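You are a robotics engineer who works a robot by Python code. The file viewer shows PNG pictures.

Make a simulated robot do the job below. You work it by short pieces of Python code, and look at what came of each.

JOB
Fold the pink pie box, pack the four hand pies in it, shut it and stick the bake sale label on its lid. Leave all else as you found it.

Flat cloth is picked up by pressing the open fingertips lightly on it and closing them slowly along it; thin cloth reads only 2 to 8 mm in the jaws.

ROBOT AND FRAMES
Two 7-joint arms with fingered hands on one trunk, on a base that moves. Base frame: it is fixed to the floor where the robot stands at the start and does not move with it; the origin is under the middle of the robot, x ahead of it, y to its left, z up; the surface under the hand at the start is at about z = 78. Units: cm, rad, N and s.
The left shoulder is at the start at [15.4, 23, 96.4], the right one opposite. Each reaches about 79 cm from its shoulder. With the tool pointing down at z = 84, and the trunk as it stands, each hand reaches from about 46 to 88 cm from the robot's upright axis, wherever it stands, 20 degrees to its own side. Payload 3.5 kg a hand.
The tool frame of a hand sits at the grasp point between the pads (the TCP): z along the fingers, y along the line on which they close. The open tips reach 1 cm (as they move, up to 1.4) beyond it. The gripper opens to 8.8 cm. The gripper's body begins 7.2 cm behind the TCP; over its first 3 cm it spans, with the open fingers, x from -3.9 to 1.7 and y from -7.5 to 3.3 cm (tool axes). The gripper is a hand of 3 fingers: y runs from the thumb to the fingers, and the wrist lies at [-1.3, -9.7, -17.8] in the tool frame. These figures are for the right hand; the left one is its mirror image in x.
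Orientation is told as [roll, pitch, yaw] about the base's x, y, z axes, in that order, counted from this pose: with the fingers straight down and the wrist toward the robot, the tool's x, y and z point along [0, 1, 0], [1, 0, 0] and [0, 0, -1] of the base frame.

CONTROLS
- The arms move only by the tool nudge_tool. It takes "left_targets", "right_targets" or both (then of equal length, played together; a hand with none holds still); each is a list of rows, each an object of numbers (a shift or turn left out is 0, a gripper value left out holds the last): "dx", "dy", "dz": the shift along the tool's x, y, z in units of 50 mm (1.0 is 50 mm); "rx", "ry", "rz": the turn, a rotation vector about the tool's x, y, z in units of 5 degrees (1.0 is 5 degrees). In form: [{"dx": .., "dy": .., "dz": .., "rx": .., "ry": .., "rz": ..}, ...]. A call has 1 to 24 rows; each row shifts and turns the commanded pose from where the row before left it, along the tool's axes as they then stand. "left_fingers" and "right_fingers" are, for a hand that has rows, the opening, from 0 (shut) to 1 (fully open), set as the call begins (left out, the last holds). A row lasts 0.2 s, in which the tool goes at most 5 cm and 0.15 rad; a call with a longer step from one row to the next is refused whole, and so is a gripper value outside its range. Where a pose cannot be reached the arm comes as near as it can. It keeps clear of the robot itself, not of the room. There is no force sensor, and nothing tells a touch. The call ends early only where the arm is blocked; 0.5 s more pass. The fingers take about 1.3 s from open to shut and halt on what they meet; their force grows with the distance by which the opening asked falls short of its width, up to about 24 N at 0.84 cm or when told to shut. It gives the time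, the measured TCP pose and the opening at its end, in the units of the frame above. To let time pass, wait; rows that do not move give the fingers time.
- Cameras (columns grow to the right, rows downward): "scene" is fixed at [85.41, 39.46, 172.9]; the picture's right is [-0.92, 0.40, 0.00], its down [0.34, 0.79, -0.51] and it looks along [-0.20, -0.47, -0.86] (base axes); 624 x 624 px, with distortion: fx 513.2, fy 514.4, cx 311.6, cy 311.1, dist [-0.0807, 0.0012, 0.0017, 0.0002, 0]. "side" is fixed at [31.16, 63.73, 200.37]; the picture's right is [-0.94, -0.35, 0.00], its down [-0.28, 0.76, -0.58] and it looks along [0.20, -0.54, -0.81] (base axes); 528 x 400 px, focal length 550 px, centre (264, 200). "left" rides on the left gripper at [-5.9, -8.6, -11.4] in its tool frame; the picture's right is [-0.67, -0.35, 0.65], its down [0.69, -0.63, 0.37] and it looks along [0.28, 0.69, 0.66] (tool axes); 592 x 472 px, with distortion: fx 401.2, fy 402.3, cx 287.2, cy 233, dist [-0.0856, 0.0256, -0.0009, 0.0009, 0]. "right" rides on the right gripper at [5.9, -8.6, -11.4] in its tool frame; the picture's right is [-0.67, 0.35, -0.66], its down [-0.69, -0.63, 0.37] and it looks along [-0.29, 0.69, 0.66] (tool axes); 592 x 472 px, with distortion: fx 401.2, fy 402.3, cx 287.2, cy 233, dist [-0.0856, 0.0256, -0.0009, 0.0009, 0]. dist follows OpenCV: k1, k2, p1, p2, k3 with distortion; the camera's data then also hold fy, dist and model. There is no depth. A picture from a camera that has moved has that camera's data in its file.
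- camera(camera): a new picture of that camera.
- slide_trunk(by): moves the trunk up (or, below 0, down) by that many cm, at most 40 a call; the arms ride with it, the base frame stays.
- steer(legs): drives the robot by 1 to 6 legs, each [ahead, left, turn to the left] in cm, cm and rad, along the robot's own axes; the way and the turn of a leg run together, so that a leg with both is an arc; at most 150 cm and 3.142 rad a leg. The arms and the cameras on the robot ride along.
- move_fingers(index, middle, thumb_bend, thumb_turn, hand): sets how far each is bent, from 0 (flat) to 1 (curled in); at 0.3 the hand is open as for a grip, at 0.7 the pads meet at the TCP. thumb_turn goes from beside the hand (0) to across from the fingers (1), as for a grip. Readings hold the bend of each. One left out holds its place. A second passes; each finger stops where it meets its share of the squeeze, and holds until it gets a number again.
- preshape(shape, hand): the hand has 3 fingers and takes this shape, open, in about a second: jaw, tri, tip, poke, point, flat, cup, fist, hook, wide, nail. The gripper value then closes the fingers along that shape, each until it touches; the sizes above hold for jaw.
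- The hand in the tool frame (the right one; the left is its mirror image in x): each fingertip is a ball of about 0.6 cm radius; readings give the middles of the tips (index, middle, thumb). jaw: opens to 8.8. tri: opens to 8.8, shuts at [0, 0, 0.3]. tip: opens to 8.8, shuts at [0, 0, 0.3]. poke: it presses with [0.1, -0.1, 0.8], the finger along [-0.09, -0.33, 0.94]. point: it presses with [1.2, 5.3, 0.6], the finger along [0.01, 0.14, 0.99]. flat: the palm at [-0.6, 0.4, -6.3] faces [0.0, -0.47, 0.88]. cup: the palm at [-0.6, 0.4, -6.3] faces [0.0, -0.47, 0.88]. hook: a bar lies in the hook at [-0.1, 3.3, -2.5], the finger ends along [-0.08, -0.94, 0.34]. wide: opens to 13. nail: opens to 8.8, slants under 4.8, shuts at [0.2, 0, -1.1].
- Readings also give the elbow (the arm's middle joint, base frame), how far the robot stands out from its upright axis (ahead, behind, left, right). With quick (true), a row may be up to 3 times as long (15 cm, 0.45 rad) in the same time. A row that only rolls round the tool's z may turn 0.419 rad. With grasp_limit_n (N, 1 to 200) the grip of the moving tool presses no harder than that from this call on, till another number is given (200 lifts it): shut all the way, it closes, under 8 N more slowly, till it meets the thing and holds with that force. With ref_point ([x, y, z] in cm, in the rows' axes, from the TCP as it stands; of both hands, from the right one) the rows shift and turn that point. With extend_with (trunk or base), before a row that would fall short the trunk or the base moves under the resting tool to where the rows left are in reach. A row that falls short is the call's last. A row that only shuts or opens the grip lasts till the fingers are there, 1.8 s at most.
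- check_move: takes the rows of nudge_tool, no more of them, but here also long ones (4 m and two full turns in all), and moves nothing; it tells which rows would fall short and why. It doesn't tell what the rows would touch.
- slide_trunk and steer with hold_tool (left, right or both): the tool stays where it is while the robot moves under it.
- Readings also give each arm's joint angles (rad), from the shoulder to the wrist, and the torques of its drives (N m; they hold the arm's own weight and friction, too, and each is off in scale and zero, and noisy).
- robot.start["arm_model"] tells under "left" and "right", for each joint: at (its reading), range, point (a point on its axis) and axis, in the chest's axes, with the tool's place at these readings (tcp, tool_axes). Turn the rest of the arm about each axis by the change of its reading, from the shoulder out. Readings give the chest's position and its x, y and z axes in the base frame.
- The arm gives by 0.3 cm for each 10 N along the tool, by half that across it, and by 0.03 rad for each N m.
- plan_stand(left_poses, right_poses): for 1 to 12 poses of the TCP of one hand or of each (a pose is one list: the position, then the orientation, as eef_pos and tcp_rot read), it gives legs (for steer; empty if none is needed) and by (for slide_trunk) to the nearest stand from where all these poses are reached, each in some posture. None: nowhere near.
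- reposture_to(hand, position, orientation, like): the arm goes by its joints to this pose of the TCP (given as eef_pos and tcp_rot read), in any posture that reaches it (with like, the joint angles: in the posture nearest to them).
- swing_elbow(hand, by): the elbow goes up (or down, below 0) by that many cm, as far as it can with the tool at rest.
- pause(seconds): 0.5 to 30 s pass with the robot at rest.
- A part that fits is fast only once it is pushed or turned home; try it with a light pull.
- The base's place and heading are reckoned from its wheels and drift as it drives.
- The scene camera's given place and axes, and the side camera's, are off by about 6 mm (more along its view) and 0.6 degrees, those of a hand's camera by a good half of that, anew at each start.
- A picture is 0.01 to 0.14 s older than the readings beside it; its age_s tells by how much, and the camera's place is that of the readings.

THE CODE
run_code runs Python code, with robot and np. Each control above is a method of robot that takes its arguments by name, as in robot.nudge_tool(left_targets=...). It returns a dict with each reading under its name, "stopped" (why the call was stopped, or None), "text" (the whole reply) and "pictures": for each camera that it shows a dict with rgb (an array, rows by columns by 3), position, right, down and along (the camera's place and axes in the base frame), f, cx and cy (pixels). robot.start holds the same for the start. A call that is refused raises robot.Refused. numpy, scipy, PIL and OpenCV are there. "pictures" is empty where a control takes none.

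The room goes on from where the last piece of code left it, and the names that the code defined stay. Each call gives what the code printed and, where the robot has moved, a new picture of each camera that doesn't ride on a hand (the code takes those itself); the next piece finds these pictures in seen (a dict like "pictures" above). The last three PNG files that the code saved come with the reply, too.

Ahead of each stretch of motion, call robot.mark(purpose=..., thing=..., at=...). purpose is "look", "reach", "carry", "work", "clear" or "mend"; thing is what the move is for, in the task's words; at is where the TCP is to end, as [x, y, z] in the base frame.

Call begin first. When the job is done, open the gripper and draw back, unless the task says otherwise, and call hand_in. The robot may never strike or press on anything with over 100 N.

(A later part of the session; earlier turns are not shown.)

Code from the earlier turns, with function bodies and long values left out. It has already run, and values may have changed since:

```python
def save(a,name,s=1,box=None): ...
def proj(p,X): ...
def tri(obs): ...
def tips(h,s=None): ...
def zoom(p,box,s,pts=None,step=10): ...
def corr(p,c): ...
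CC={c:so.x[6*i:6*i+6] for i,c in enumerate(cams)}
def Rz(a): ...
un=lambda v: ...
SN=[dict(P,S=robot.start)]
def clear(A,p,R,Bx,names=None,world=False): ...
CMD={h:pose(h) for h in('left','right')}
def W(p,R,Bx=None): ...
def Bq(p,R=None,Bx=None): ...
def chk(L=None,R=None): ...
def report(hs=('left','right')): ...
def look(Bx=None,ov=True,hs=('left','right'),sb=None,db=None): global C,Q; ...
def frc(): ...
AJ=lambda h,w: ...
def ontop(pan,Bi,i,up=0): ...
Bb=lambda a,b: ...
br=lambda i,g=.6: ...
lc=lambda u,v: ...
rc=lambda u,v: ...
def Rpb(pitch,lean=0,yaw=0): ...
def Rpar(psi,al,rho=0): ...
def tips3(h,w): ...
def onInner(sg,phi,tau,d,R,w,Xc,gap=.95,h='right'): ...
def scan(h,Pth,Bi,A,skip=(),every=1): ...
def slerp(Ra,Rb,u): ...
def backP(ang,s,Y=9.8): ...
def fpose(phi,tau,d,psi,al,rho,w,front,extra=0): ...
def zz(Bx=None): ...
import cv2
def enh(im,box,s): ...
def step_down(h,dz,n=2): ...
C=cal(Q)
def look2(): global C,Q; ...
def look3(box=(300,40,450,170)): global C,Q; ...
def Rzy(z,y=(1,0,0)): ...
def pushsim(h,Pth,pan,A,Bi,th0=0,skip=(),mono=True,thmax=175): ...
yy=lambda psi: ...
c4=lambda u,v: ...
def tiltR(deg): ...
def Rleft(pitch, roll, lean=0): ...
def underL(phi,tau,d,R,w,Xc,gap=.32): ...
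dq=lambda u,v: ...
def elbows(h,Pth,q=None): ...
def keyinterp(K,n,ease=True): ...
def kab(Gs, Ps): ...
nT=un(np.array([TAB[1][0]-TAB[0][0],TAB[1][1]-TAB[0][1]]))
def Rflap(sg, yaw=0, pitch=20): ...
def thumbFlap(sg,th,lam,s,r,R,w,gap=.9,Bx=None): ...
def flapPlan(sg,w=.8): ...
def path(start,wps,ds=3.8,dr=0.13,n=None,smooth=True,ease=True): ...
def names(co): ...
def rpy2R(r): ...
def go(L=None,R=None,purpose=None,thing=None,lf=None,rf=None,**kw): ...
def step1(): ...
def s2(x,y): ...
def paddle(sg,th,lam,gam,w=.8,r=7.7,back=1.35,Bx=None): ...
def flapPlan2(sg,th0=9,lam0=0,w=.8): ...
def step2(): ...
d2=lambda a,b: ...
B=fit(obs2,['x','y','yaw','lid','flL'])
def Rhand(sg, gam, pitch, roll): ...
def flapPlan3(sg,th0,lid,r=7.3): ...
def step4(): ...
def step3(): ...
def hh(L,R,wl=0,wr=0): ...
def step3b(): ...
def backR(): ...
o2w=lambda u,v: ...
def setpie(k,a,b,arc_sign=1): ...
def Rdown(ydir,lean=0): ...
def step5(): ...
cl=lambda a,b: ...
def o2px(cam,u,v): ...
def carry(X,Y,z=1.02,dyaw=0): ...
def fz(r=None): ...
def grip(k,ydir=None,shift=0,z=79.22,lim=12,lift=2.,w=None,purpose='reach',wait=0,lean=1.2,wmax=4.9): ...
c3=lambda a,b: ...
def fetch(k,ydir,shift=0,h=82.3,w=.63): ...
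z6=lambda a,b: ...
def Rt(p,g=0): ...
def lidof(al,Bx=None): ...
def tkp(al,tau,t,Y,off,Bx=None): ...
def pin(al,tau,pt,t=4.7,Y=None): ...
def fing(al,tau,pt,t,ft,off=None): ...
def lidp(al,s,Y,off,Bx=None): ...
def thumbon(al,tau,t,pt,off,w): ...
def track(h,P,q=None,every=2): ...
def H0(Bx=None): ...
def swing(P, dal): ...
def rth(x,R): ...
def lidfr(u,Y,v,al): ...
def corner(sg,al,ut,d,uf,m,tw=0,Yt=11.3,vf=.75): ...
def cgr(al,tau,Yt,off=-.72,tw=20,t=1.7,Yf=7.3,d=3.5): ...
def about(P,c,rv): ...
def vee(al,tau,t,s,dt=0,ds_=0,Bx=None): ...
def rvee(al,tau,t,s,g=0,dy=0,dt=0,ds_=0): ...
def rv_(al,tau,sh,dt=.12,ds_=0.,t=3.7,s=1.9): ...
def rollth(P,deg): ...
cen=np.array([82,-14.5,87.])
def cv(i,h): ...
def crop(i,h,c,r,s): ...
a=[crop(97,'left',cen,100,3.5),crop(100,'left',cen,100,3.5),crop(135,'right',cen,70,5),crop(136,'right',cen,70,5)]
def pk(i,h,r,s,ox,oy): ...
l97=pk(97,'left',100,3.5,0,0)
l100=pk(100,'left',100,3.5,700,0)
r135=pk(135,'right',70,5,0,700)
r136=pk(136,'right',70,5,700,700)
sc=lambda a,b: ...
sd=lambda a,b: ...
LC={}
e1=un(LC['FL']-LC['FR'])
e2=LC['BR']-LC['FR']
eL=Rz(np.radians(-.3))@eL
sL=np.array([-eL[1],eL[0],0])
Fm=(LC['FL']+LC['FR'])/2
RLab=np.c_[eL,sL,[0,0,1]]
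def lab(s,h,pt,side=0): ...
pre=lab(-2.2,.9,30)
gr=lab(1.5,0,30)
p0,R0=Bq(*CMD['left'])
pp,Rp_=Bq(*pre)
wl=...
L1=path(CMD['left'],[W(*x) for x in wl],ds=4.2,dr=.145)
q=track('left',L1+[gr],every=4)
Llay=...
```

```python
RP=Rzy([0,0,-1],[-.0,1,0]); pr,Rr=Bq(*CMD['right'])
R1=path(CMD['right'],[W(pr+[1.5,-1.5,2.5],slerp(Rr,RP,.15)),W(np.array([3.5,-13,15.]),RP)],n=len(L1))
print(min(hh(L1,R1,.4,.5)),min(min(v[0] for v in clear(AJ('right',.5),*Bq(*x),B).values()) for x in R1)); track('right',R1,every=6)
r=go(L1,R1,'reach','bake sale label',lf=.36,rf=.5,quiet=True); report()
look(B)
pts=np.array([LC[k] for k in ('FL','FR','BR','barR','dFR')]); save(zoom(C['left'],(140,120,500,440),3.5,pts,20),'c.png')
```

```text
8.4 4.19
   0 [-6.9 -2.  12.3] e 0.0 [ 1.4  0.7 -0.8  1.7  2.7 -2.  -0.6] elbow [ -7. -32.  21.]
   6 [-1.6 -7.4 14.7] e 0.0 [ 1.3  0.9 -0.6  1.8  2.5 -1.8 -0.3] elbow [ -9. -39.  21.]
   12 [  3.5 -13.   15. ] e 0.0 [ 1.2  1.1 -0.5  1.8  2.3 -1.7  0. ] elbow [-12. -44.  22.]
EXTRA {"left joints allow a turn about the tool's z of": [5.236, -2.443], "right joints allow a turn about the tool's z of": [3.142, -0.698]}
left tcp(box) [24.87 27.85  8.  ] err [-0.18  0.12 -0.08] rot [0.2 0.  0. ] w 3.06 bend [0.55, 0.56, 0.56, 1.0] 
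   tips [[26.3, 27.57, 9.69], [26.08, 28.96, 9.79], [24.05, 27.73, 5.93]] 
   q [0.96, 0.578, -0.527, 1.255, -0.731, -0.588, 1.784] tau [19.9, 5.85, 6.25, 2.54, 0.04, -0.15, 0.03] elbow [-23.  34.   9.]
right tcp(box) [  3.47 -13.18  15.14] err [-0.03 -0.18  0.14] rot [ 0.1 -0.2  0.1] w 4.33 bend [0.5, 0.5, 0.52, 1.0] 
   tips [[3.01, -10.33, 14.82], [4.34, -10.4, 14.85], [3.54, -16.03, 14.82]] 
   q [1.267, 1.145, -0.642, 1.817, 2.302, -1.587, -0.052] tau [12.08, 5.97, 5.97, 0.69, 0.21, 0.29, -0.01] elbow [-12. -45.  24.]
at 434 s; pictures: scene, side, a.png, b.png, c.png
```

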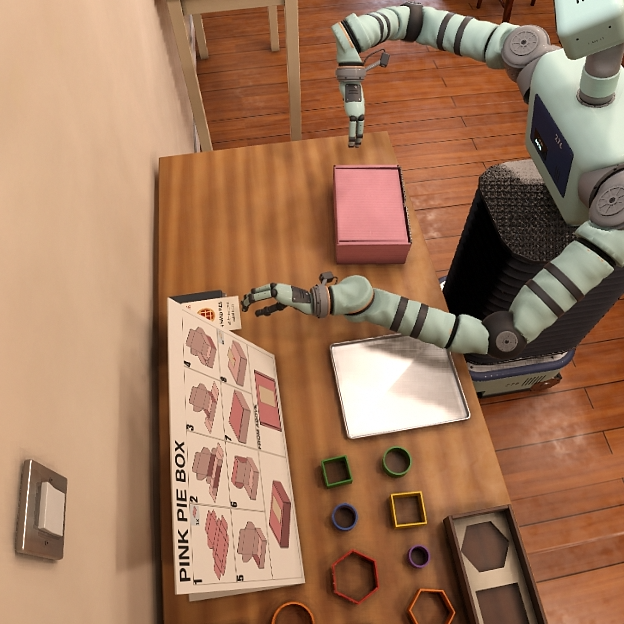

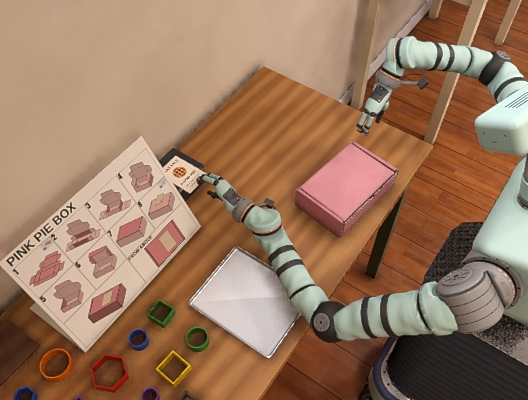

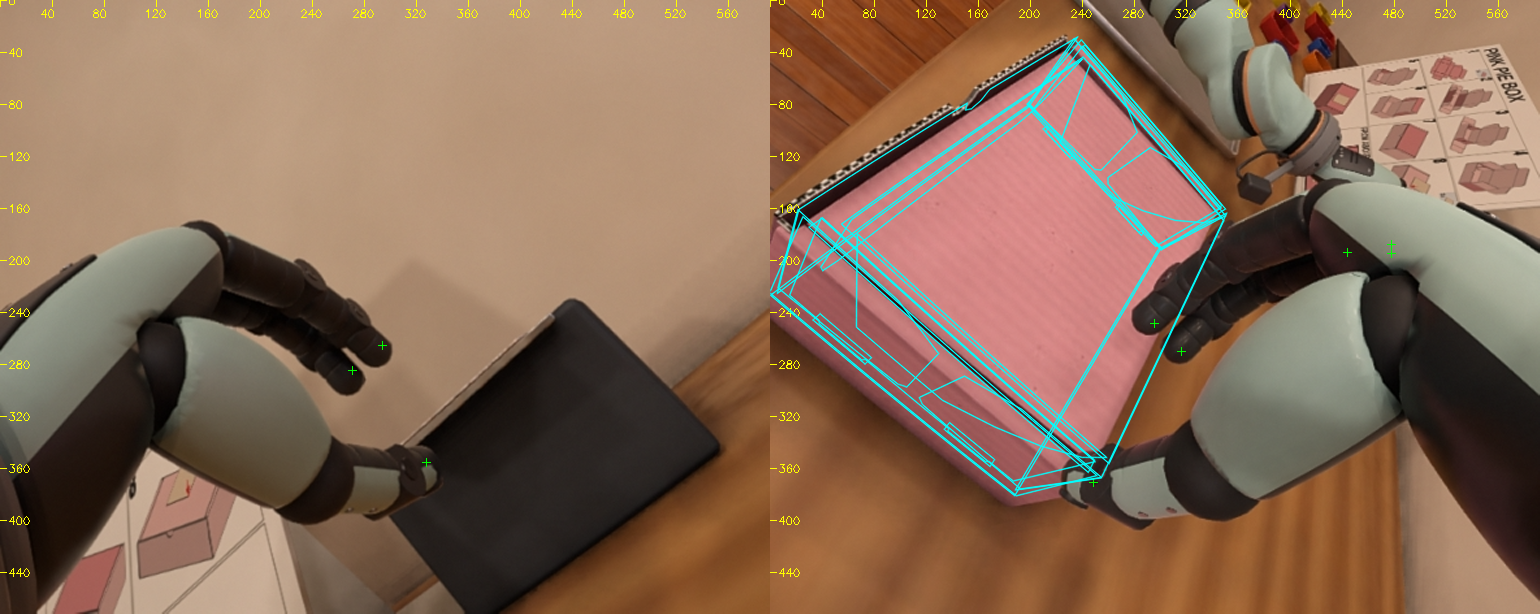

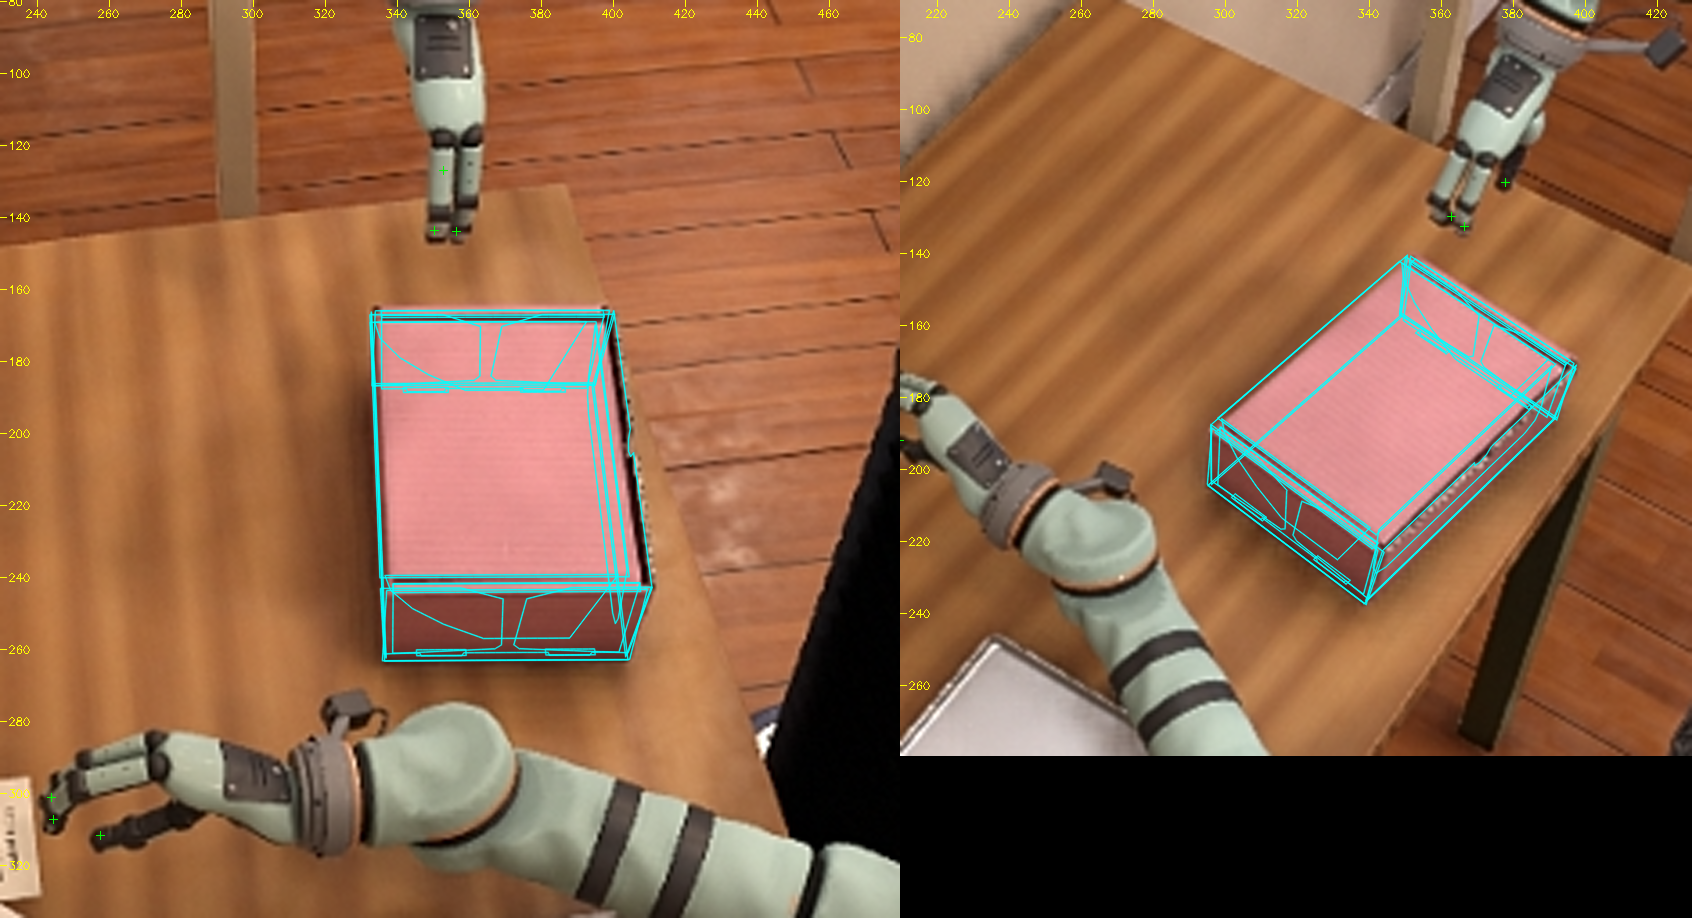

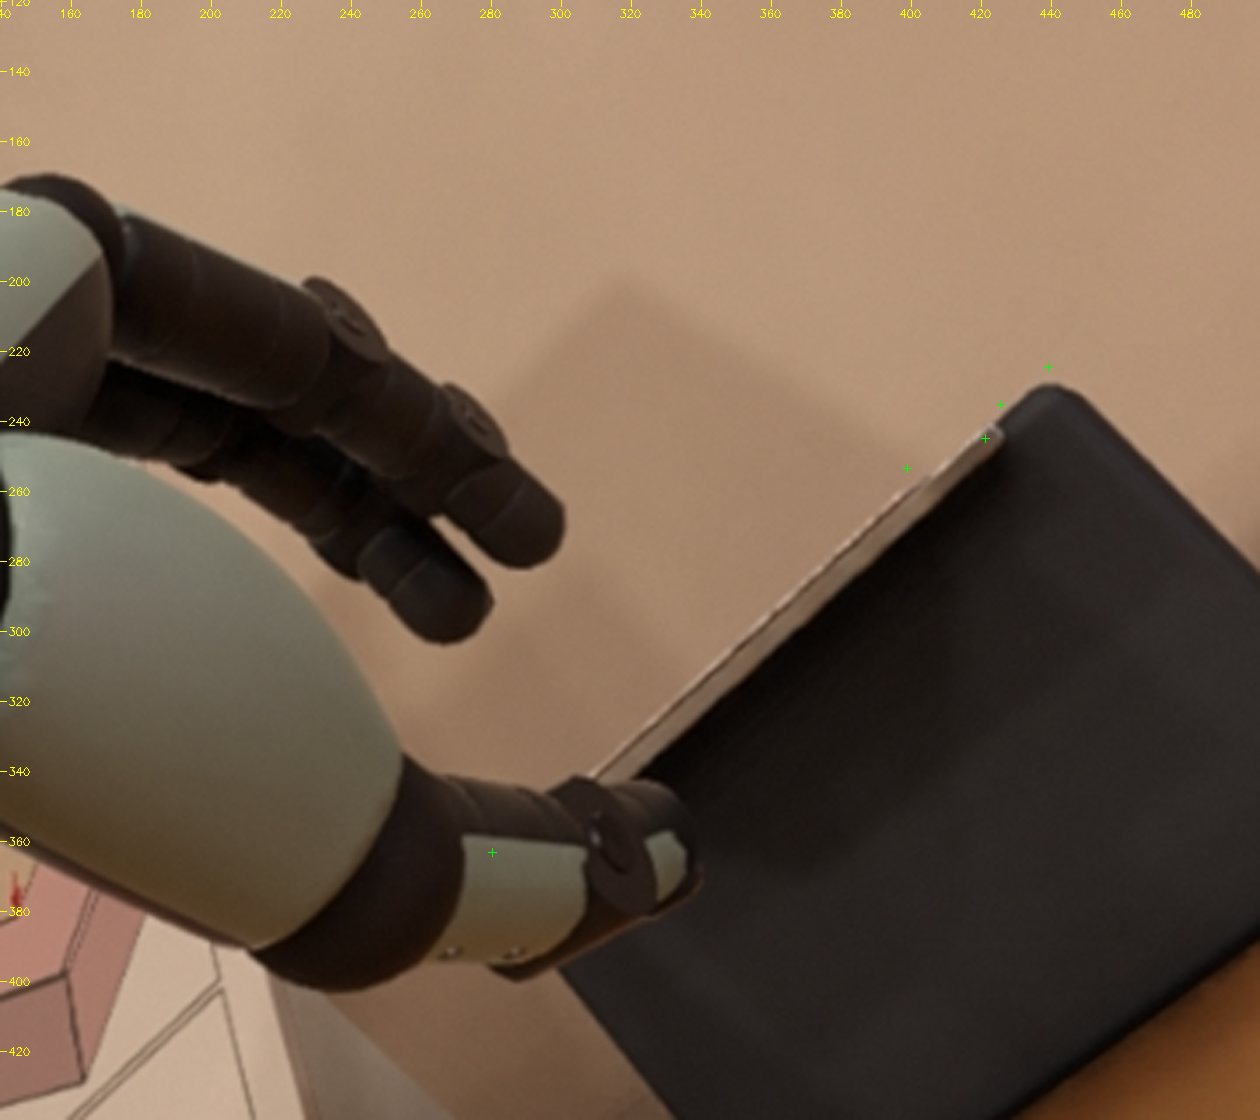

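```python
look(B,ov=False)
report()
print(LC,Fm,eL,sL)
a=zoom(C['left'],(0,0,592,472),2,pts=np.r_[LC,tips('left')],step=40)
save(a,'c.png')
print(C['left']['position'])
```

```text
left tcp(box) [24.87 27.85  8.  ] err [-0.18  0.12 -0.08] rot [0.2 0.  0. ] w 3.06 bend [0.55, 0.56, 0.56, 1.0] 
   tips [[26.3, 27.57, 9.69], [26.08, 28.96, 9.79], [24.05, 27.73, 5.93]] 
   q [0.96, 0.578, -0.527, 1.255, -0.731, -0.588, 1.784] tau [19.9, 5.85, 6.25, 2.54, 0.04, -0.15, 0.03] elbow [-23.  34.   9.]
right tcp(box) [  3.47 -13.18  15.14] err [-0.03 -0.18  0.14] rot [ 0.1 -0.2  0.1] w 4.33 bend [0.5, 0.5, 0.52, 1.0] 
   tips [[3.01, -10.33, 14.82], [4.34, -10.4, 14.85], [3.54, -16.03, 14.82]] 
   q [1.267, 1.145, -0.642, 1.817, 2.302, -1.587, -0.052] tau [12.08, 5.97, 5.97, 0.69, 0.21, 0.29, -0.01] elbow [-12. -45.  24.]
{'FL': array([ 79.24886463, -10.03143724,  85.48043387]), 'FR': array([ 77.33760177, -17.39081028,  85.55540762]), 'BR': array([ 88.22172177, -20.36571937,  85.61878309]), 'BL': array([ 90.90085696, -13.30761049,  85.07410437]), 'barR': array([ 79.58416758, -19.21759091,  85.48368119]), 'dFR': array([ 80.04060777, -20.14381029,  85.45082853]), 'dBR': array([ 90.55528786, -23.19685514,  84.94454665])} [ 78.2932332  -13.71112376  85.48      ] [ 0.96652036 -0.25658995  0.        ] [0.25658995 0.96652036 0.        ]
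Traceback (most recent call last):
  File "code244", line 4, in <module>
    a=zoom(C['left'],(0,0,592,472),2,pts=np.r_[LC,tips('left')],step=40)
                                         ~~~~~^^^^^^^^^^^^^^^^^
ValueError: all the input arrays must have same number of dimensions, but the array at index 0 has 1 dimension(s) and the array at index 1 has 2 dimension(s)
at 434 s; pictures: a.png, b.png
```

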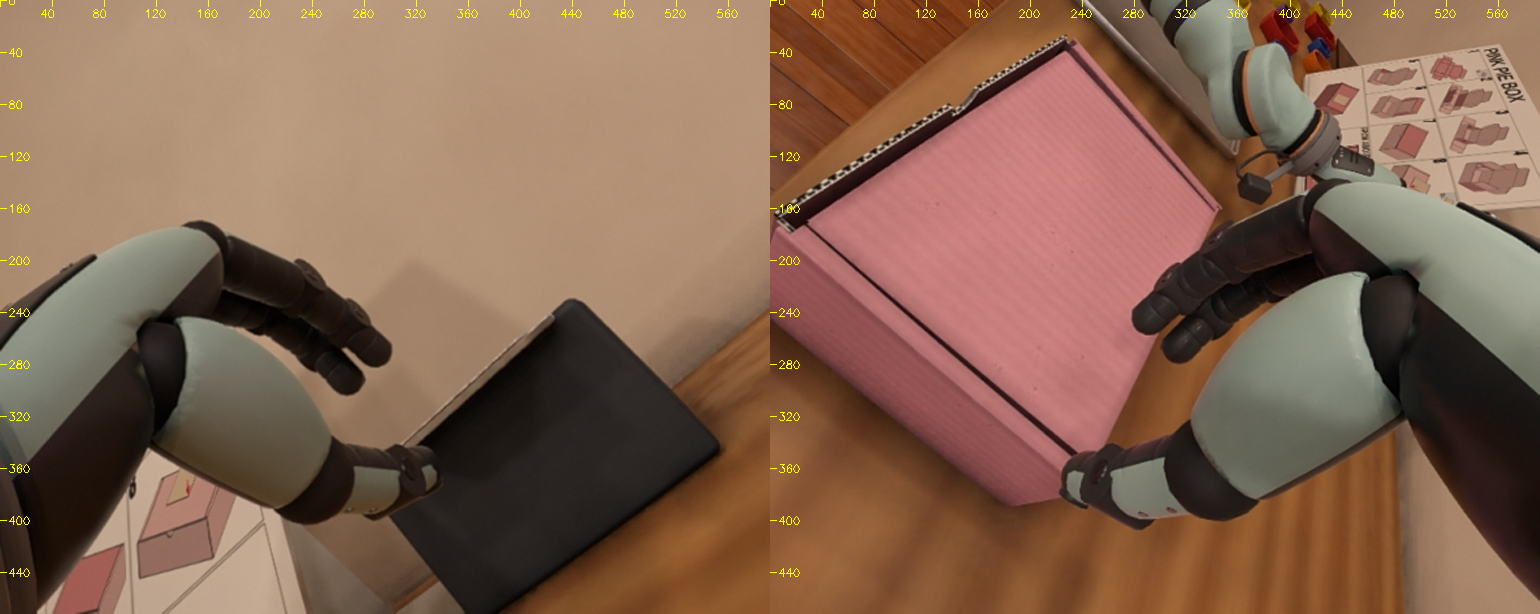

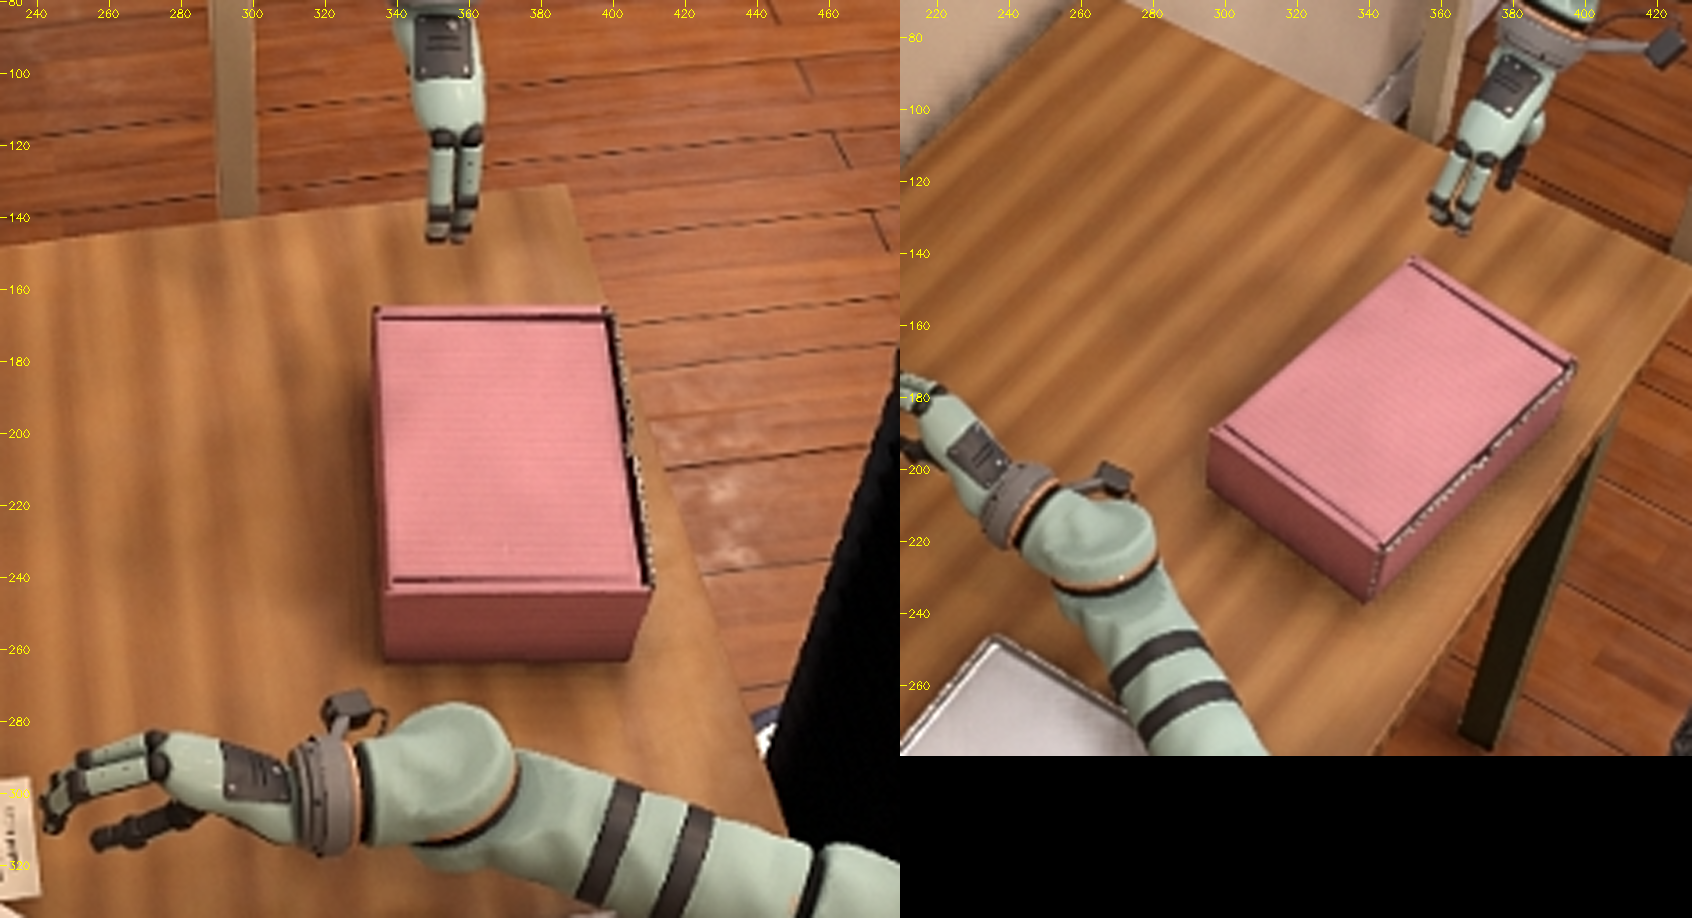

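```python
LP=np.array([LC[k] for k in('FL','FR','BR','BL')])
DISP0={k:dict(C[k]) for k in C}
def lview(pts=None):
    P=np.r_[LP,tips('left')] if pts is None else pts
    a=zoom(C['left'],(240,180,592,472),3,pts=P,step=20)
    save(a,'c.png')
    u=proj(C['scene'],LP).mean(0).astype(int); v=proj(C['side'],LP).mean(0).astype(int)
    a=zoom(C['scene'],(u[0]-55,u[1]-55,u[0]+65,u[1]+55),7,pts=P); b=zoom(C['side'],(v[0]-50,v[1]-55,v[0]+70,v[1]+55),7,pts=P)
    save(np.hstack([a,b]),'b.png')
lview()
print(C['left']['position'], tips('left'))
```

```text
[ 60.0617049  -15.04382786  84.55288941] [[ 77.0083838  -13.72167991  88.13524501]
 [ 77.35761518 -12.35587537  88.23876028]
 [ 75.00573976 -12.68331526  84.38490959]]
at 434 s; pictures: c.png, b.png
```

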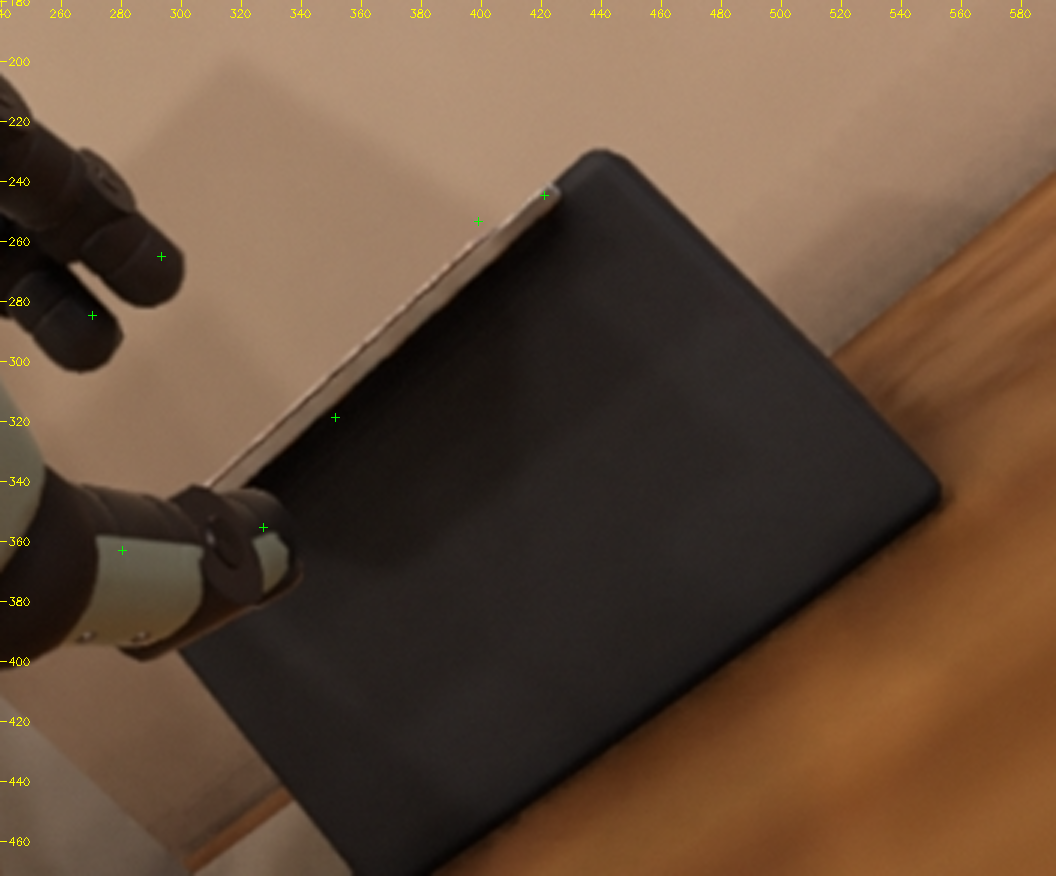

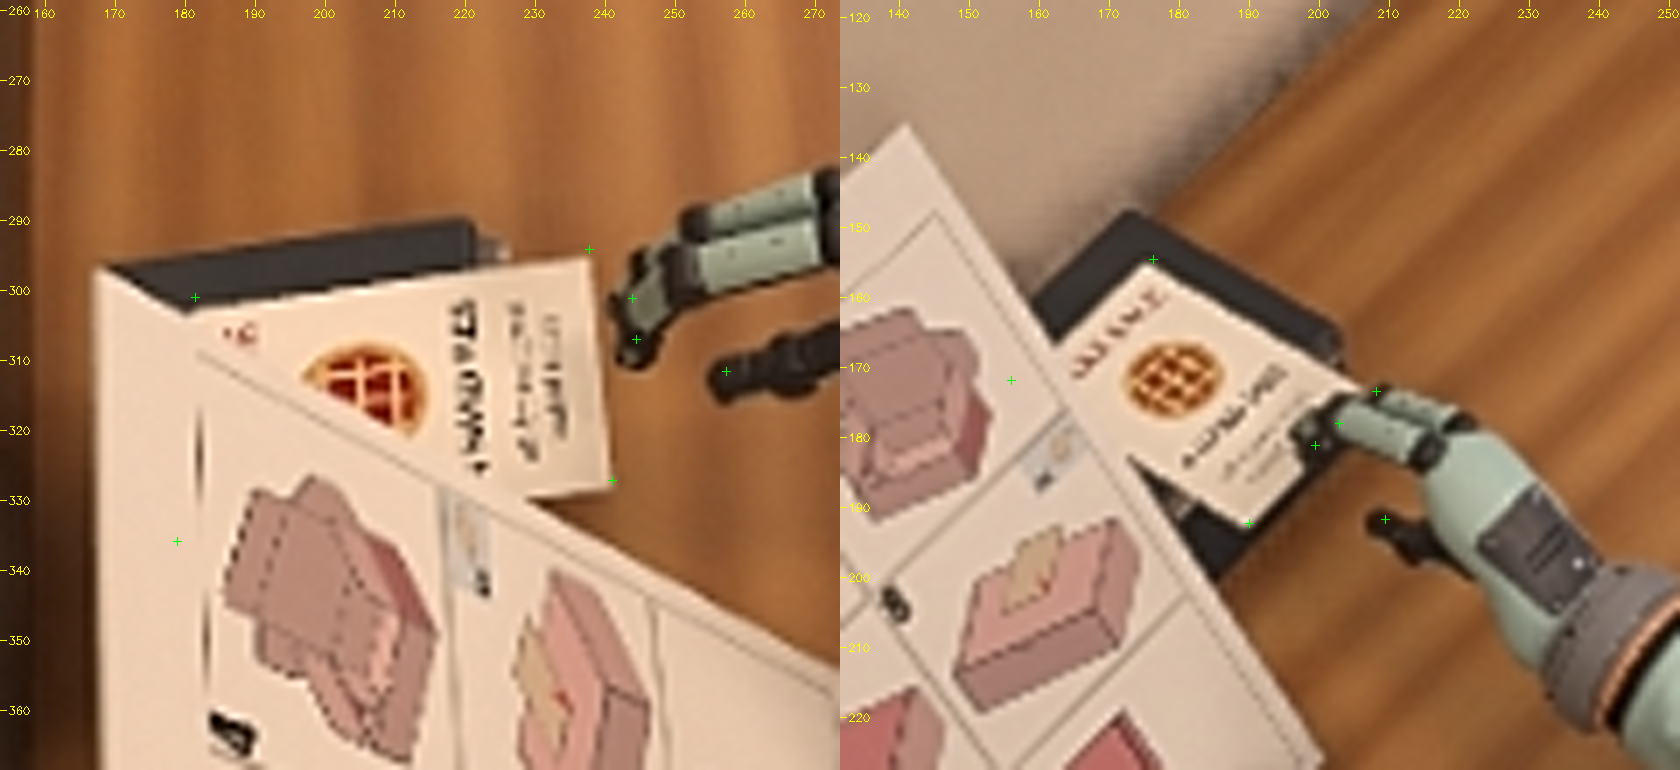

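```python
gr=lab(1.6,-0.1,30)
L=path(CMD['left'],[lab(-0.5,0.2,30),gr],ds=1.6)
r=go(L,None,'reach','bake sale label')
look(B,ov=False); lview()
T=tips('left'); print((T-Fm)@np.c_[eL,sL,[0,0,1]])
```

```text
EXTRA {"left joints allow a turn about the tool's z of": [0.873, -1.745]}
left tcp(box) [28.74 28.57  7.08] err [-0.06  0.3  -0.  ] rot [0.2 0.  0. ] w 3.06 bend [0.55, 0.56, 0.56, 1.0] 
   tips [[30.18, 28.29, 8.77], [29.96, 29.69, 8.87], [27.93, 28.46, 5.01]] 
   q [1.089, 0.503, -0.541, 0.955, -1.021, -0.478, 2.035] tau [21.3, 5.41, 5.25, 2.71, 0.09, -0.22, 0.01] elbow [-20.  31.  11.]
right tcp(box) [  3.46 -13.18  15.15] err [-0.04 -0.18  0.15] rot [ 0.  -0.2  0.2] w 4.33 bend [0.5, 0.5, 0.52, 1.0] 
   tips [[2.99, -10.33, 14.83], [4.32, -10.4, 14.85], [3.53, -16.03, 14.84]] 
   q [1.269, 1.147, -0.642, 1.819, 2.302, -1.588, -0.051] tau [11.72, 6.28, 5.98, 0.57, 0.19, 0.28, -0.03] elbow [-12. -45.  25.]
[[ 2.70264623 -0.18321838  1.73524501]
 [ 2.68973375  1.22646877  1.83876028]
 [ 0.50061607  0.30652386 -2.01509041]]
at 435 s; pictures: scene, side, a.png, c.png, b.png
```

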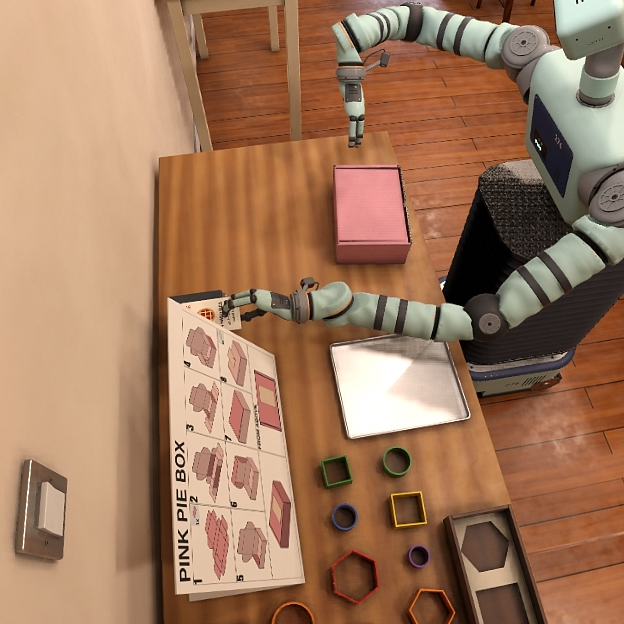

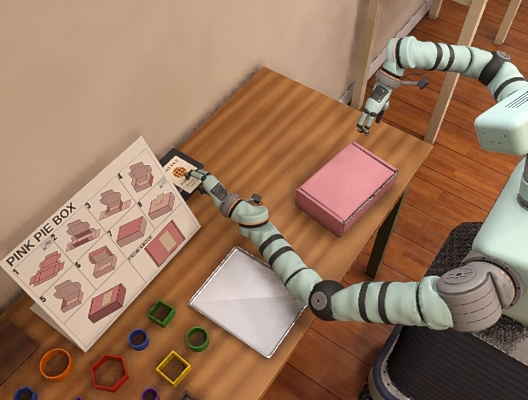

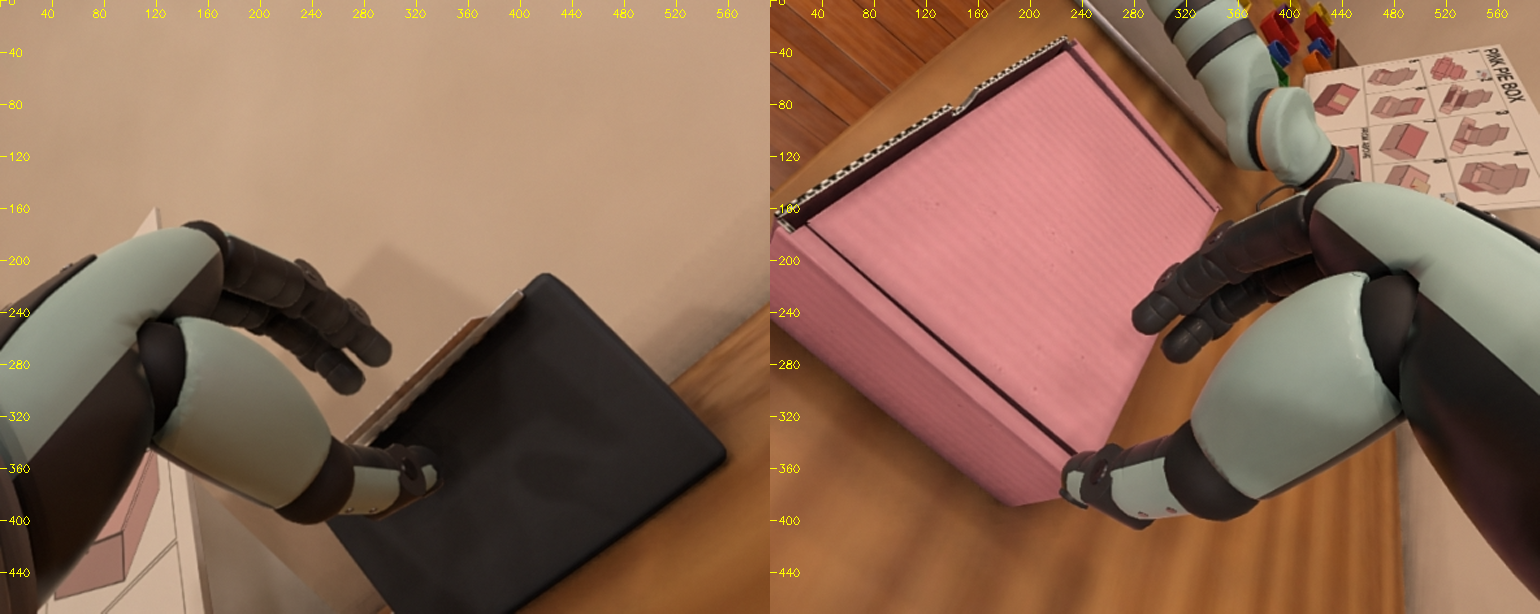

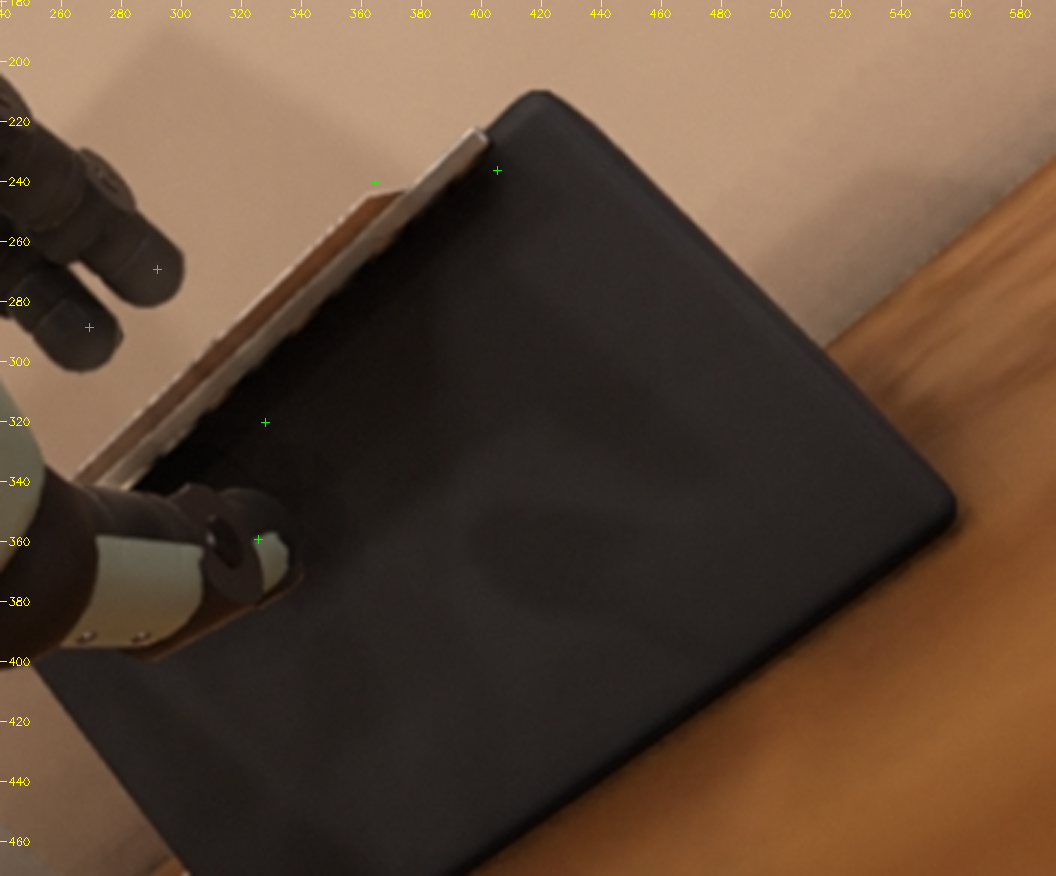

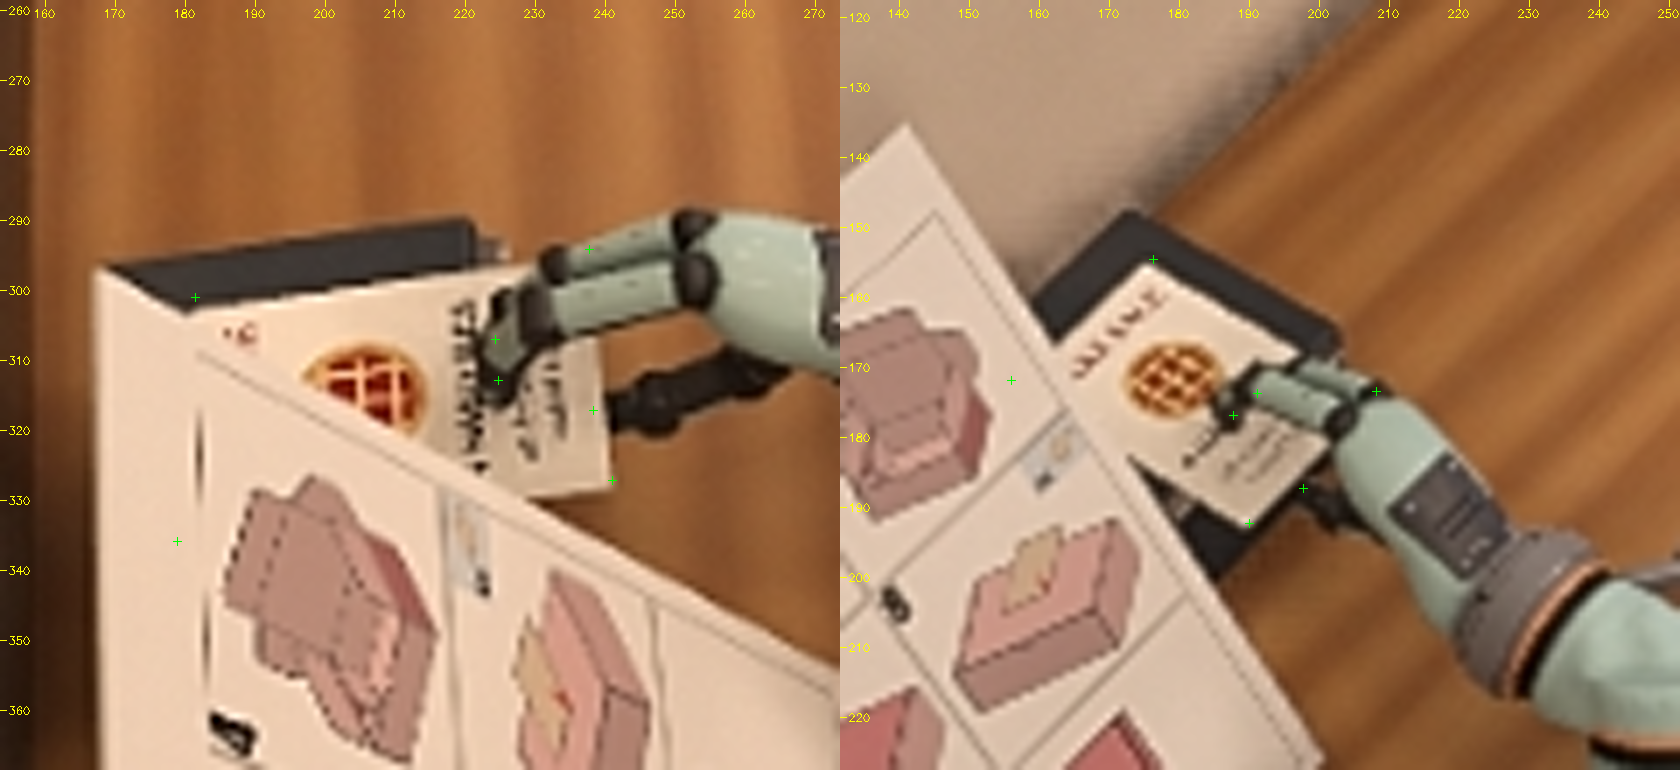

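```python
g2=lab(1.6,0.2,30,-0.15)
L=path(CMD['left'],[g2],n=4,ease=False)+[g2]*3
r=go(L,None,'reach','bake sale label',lf=0.0,grasp_limit_n=14)
look(B,ov=False); lview()
T=tips('left'); print((T-Fm)@np.c_[eL,sL,[0,0,1]]); frc()
```

```text
EXTRA {"left joints allow a turn about the tool's z of": [0.873, -1.745]}
left tcp(box) [28.74 28.3   7.63] err [-0.08  0.17  0.25] rot [ 0.2 -0.2 -0. ] w 0.0 bend [0.7, 0.71, 0.7, 1.0] 
   tips [[29.31, 28.2, 7.71], [29.01, 29.22, 7.88], [28.69, 28.37, 7.14]] 
   q [1.091, 0.503, -0.538, 0.965, -1.004, -0.48, 2.014] tau [17.84, 4.26, 3.47, 1.83, 0.23, 0.13, 0.0] elbow [-20.  32.  11.]
right tcp(box) [  3.45 -13.14  15.15] err [-0.05 -0.14  0.15] rot [ 0.1 -0.2  0.1] w 4.33 bend [0.5, 0.5, 0.52, 1.0] 
   tips [[2.99, -10.29, 14.83], [4.32, -10.36, 14.86], [3.52, -15.99, 14.83]] 
   q [1.271, 1.145, -0.642, 1.819, 2.302, -1.587, -0.051] tau [11.92, 6.49, 5.85, 0.77, 0.19, 0.29, -0.03] elbow [-12. -45.  25.]
[[ 1.83232328 -0.14946471  0.67647476]
 [ 1.6851124   0.90001978  0.84503113]
 [ 1.24099604  0.1127726   0.10536734]]
F right (box axes) [-0.1  0.2 -0.3] F left [26.   1.9 -4.7]
at 438 s; pictures: scene, side, a.png, c.png, b.png
```

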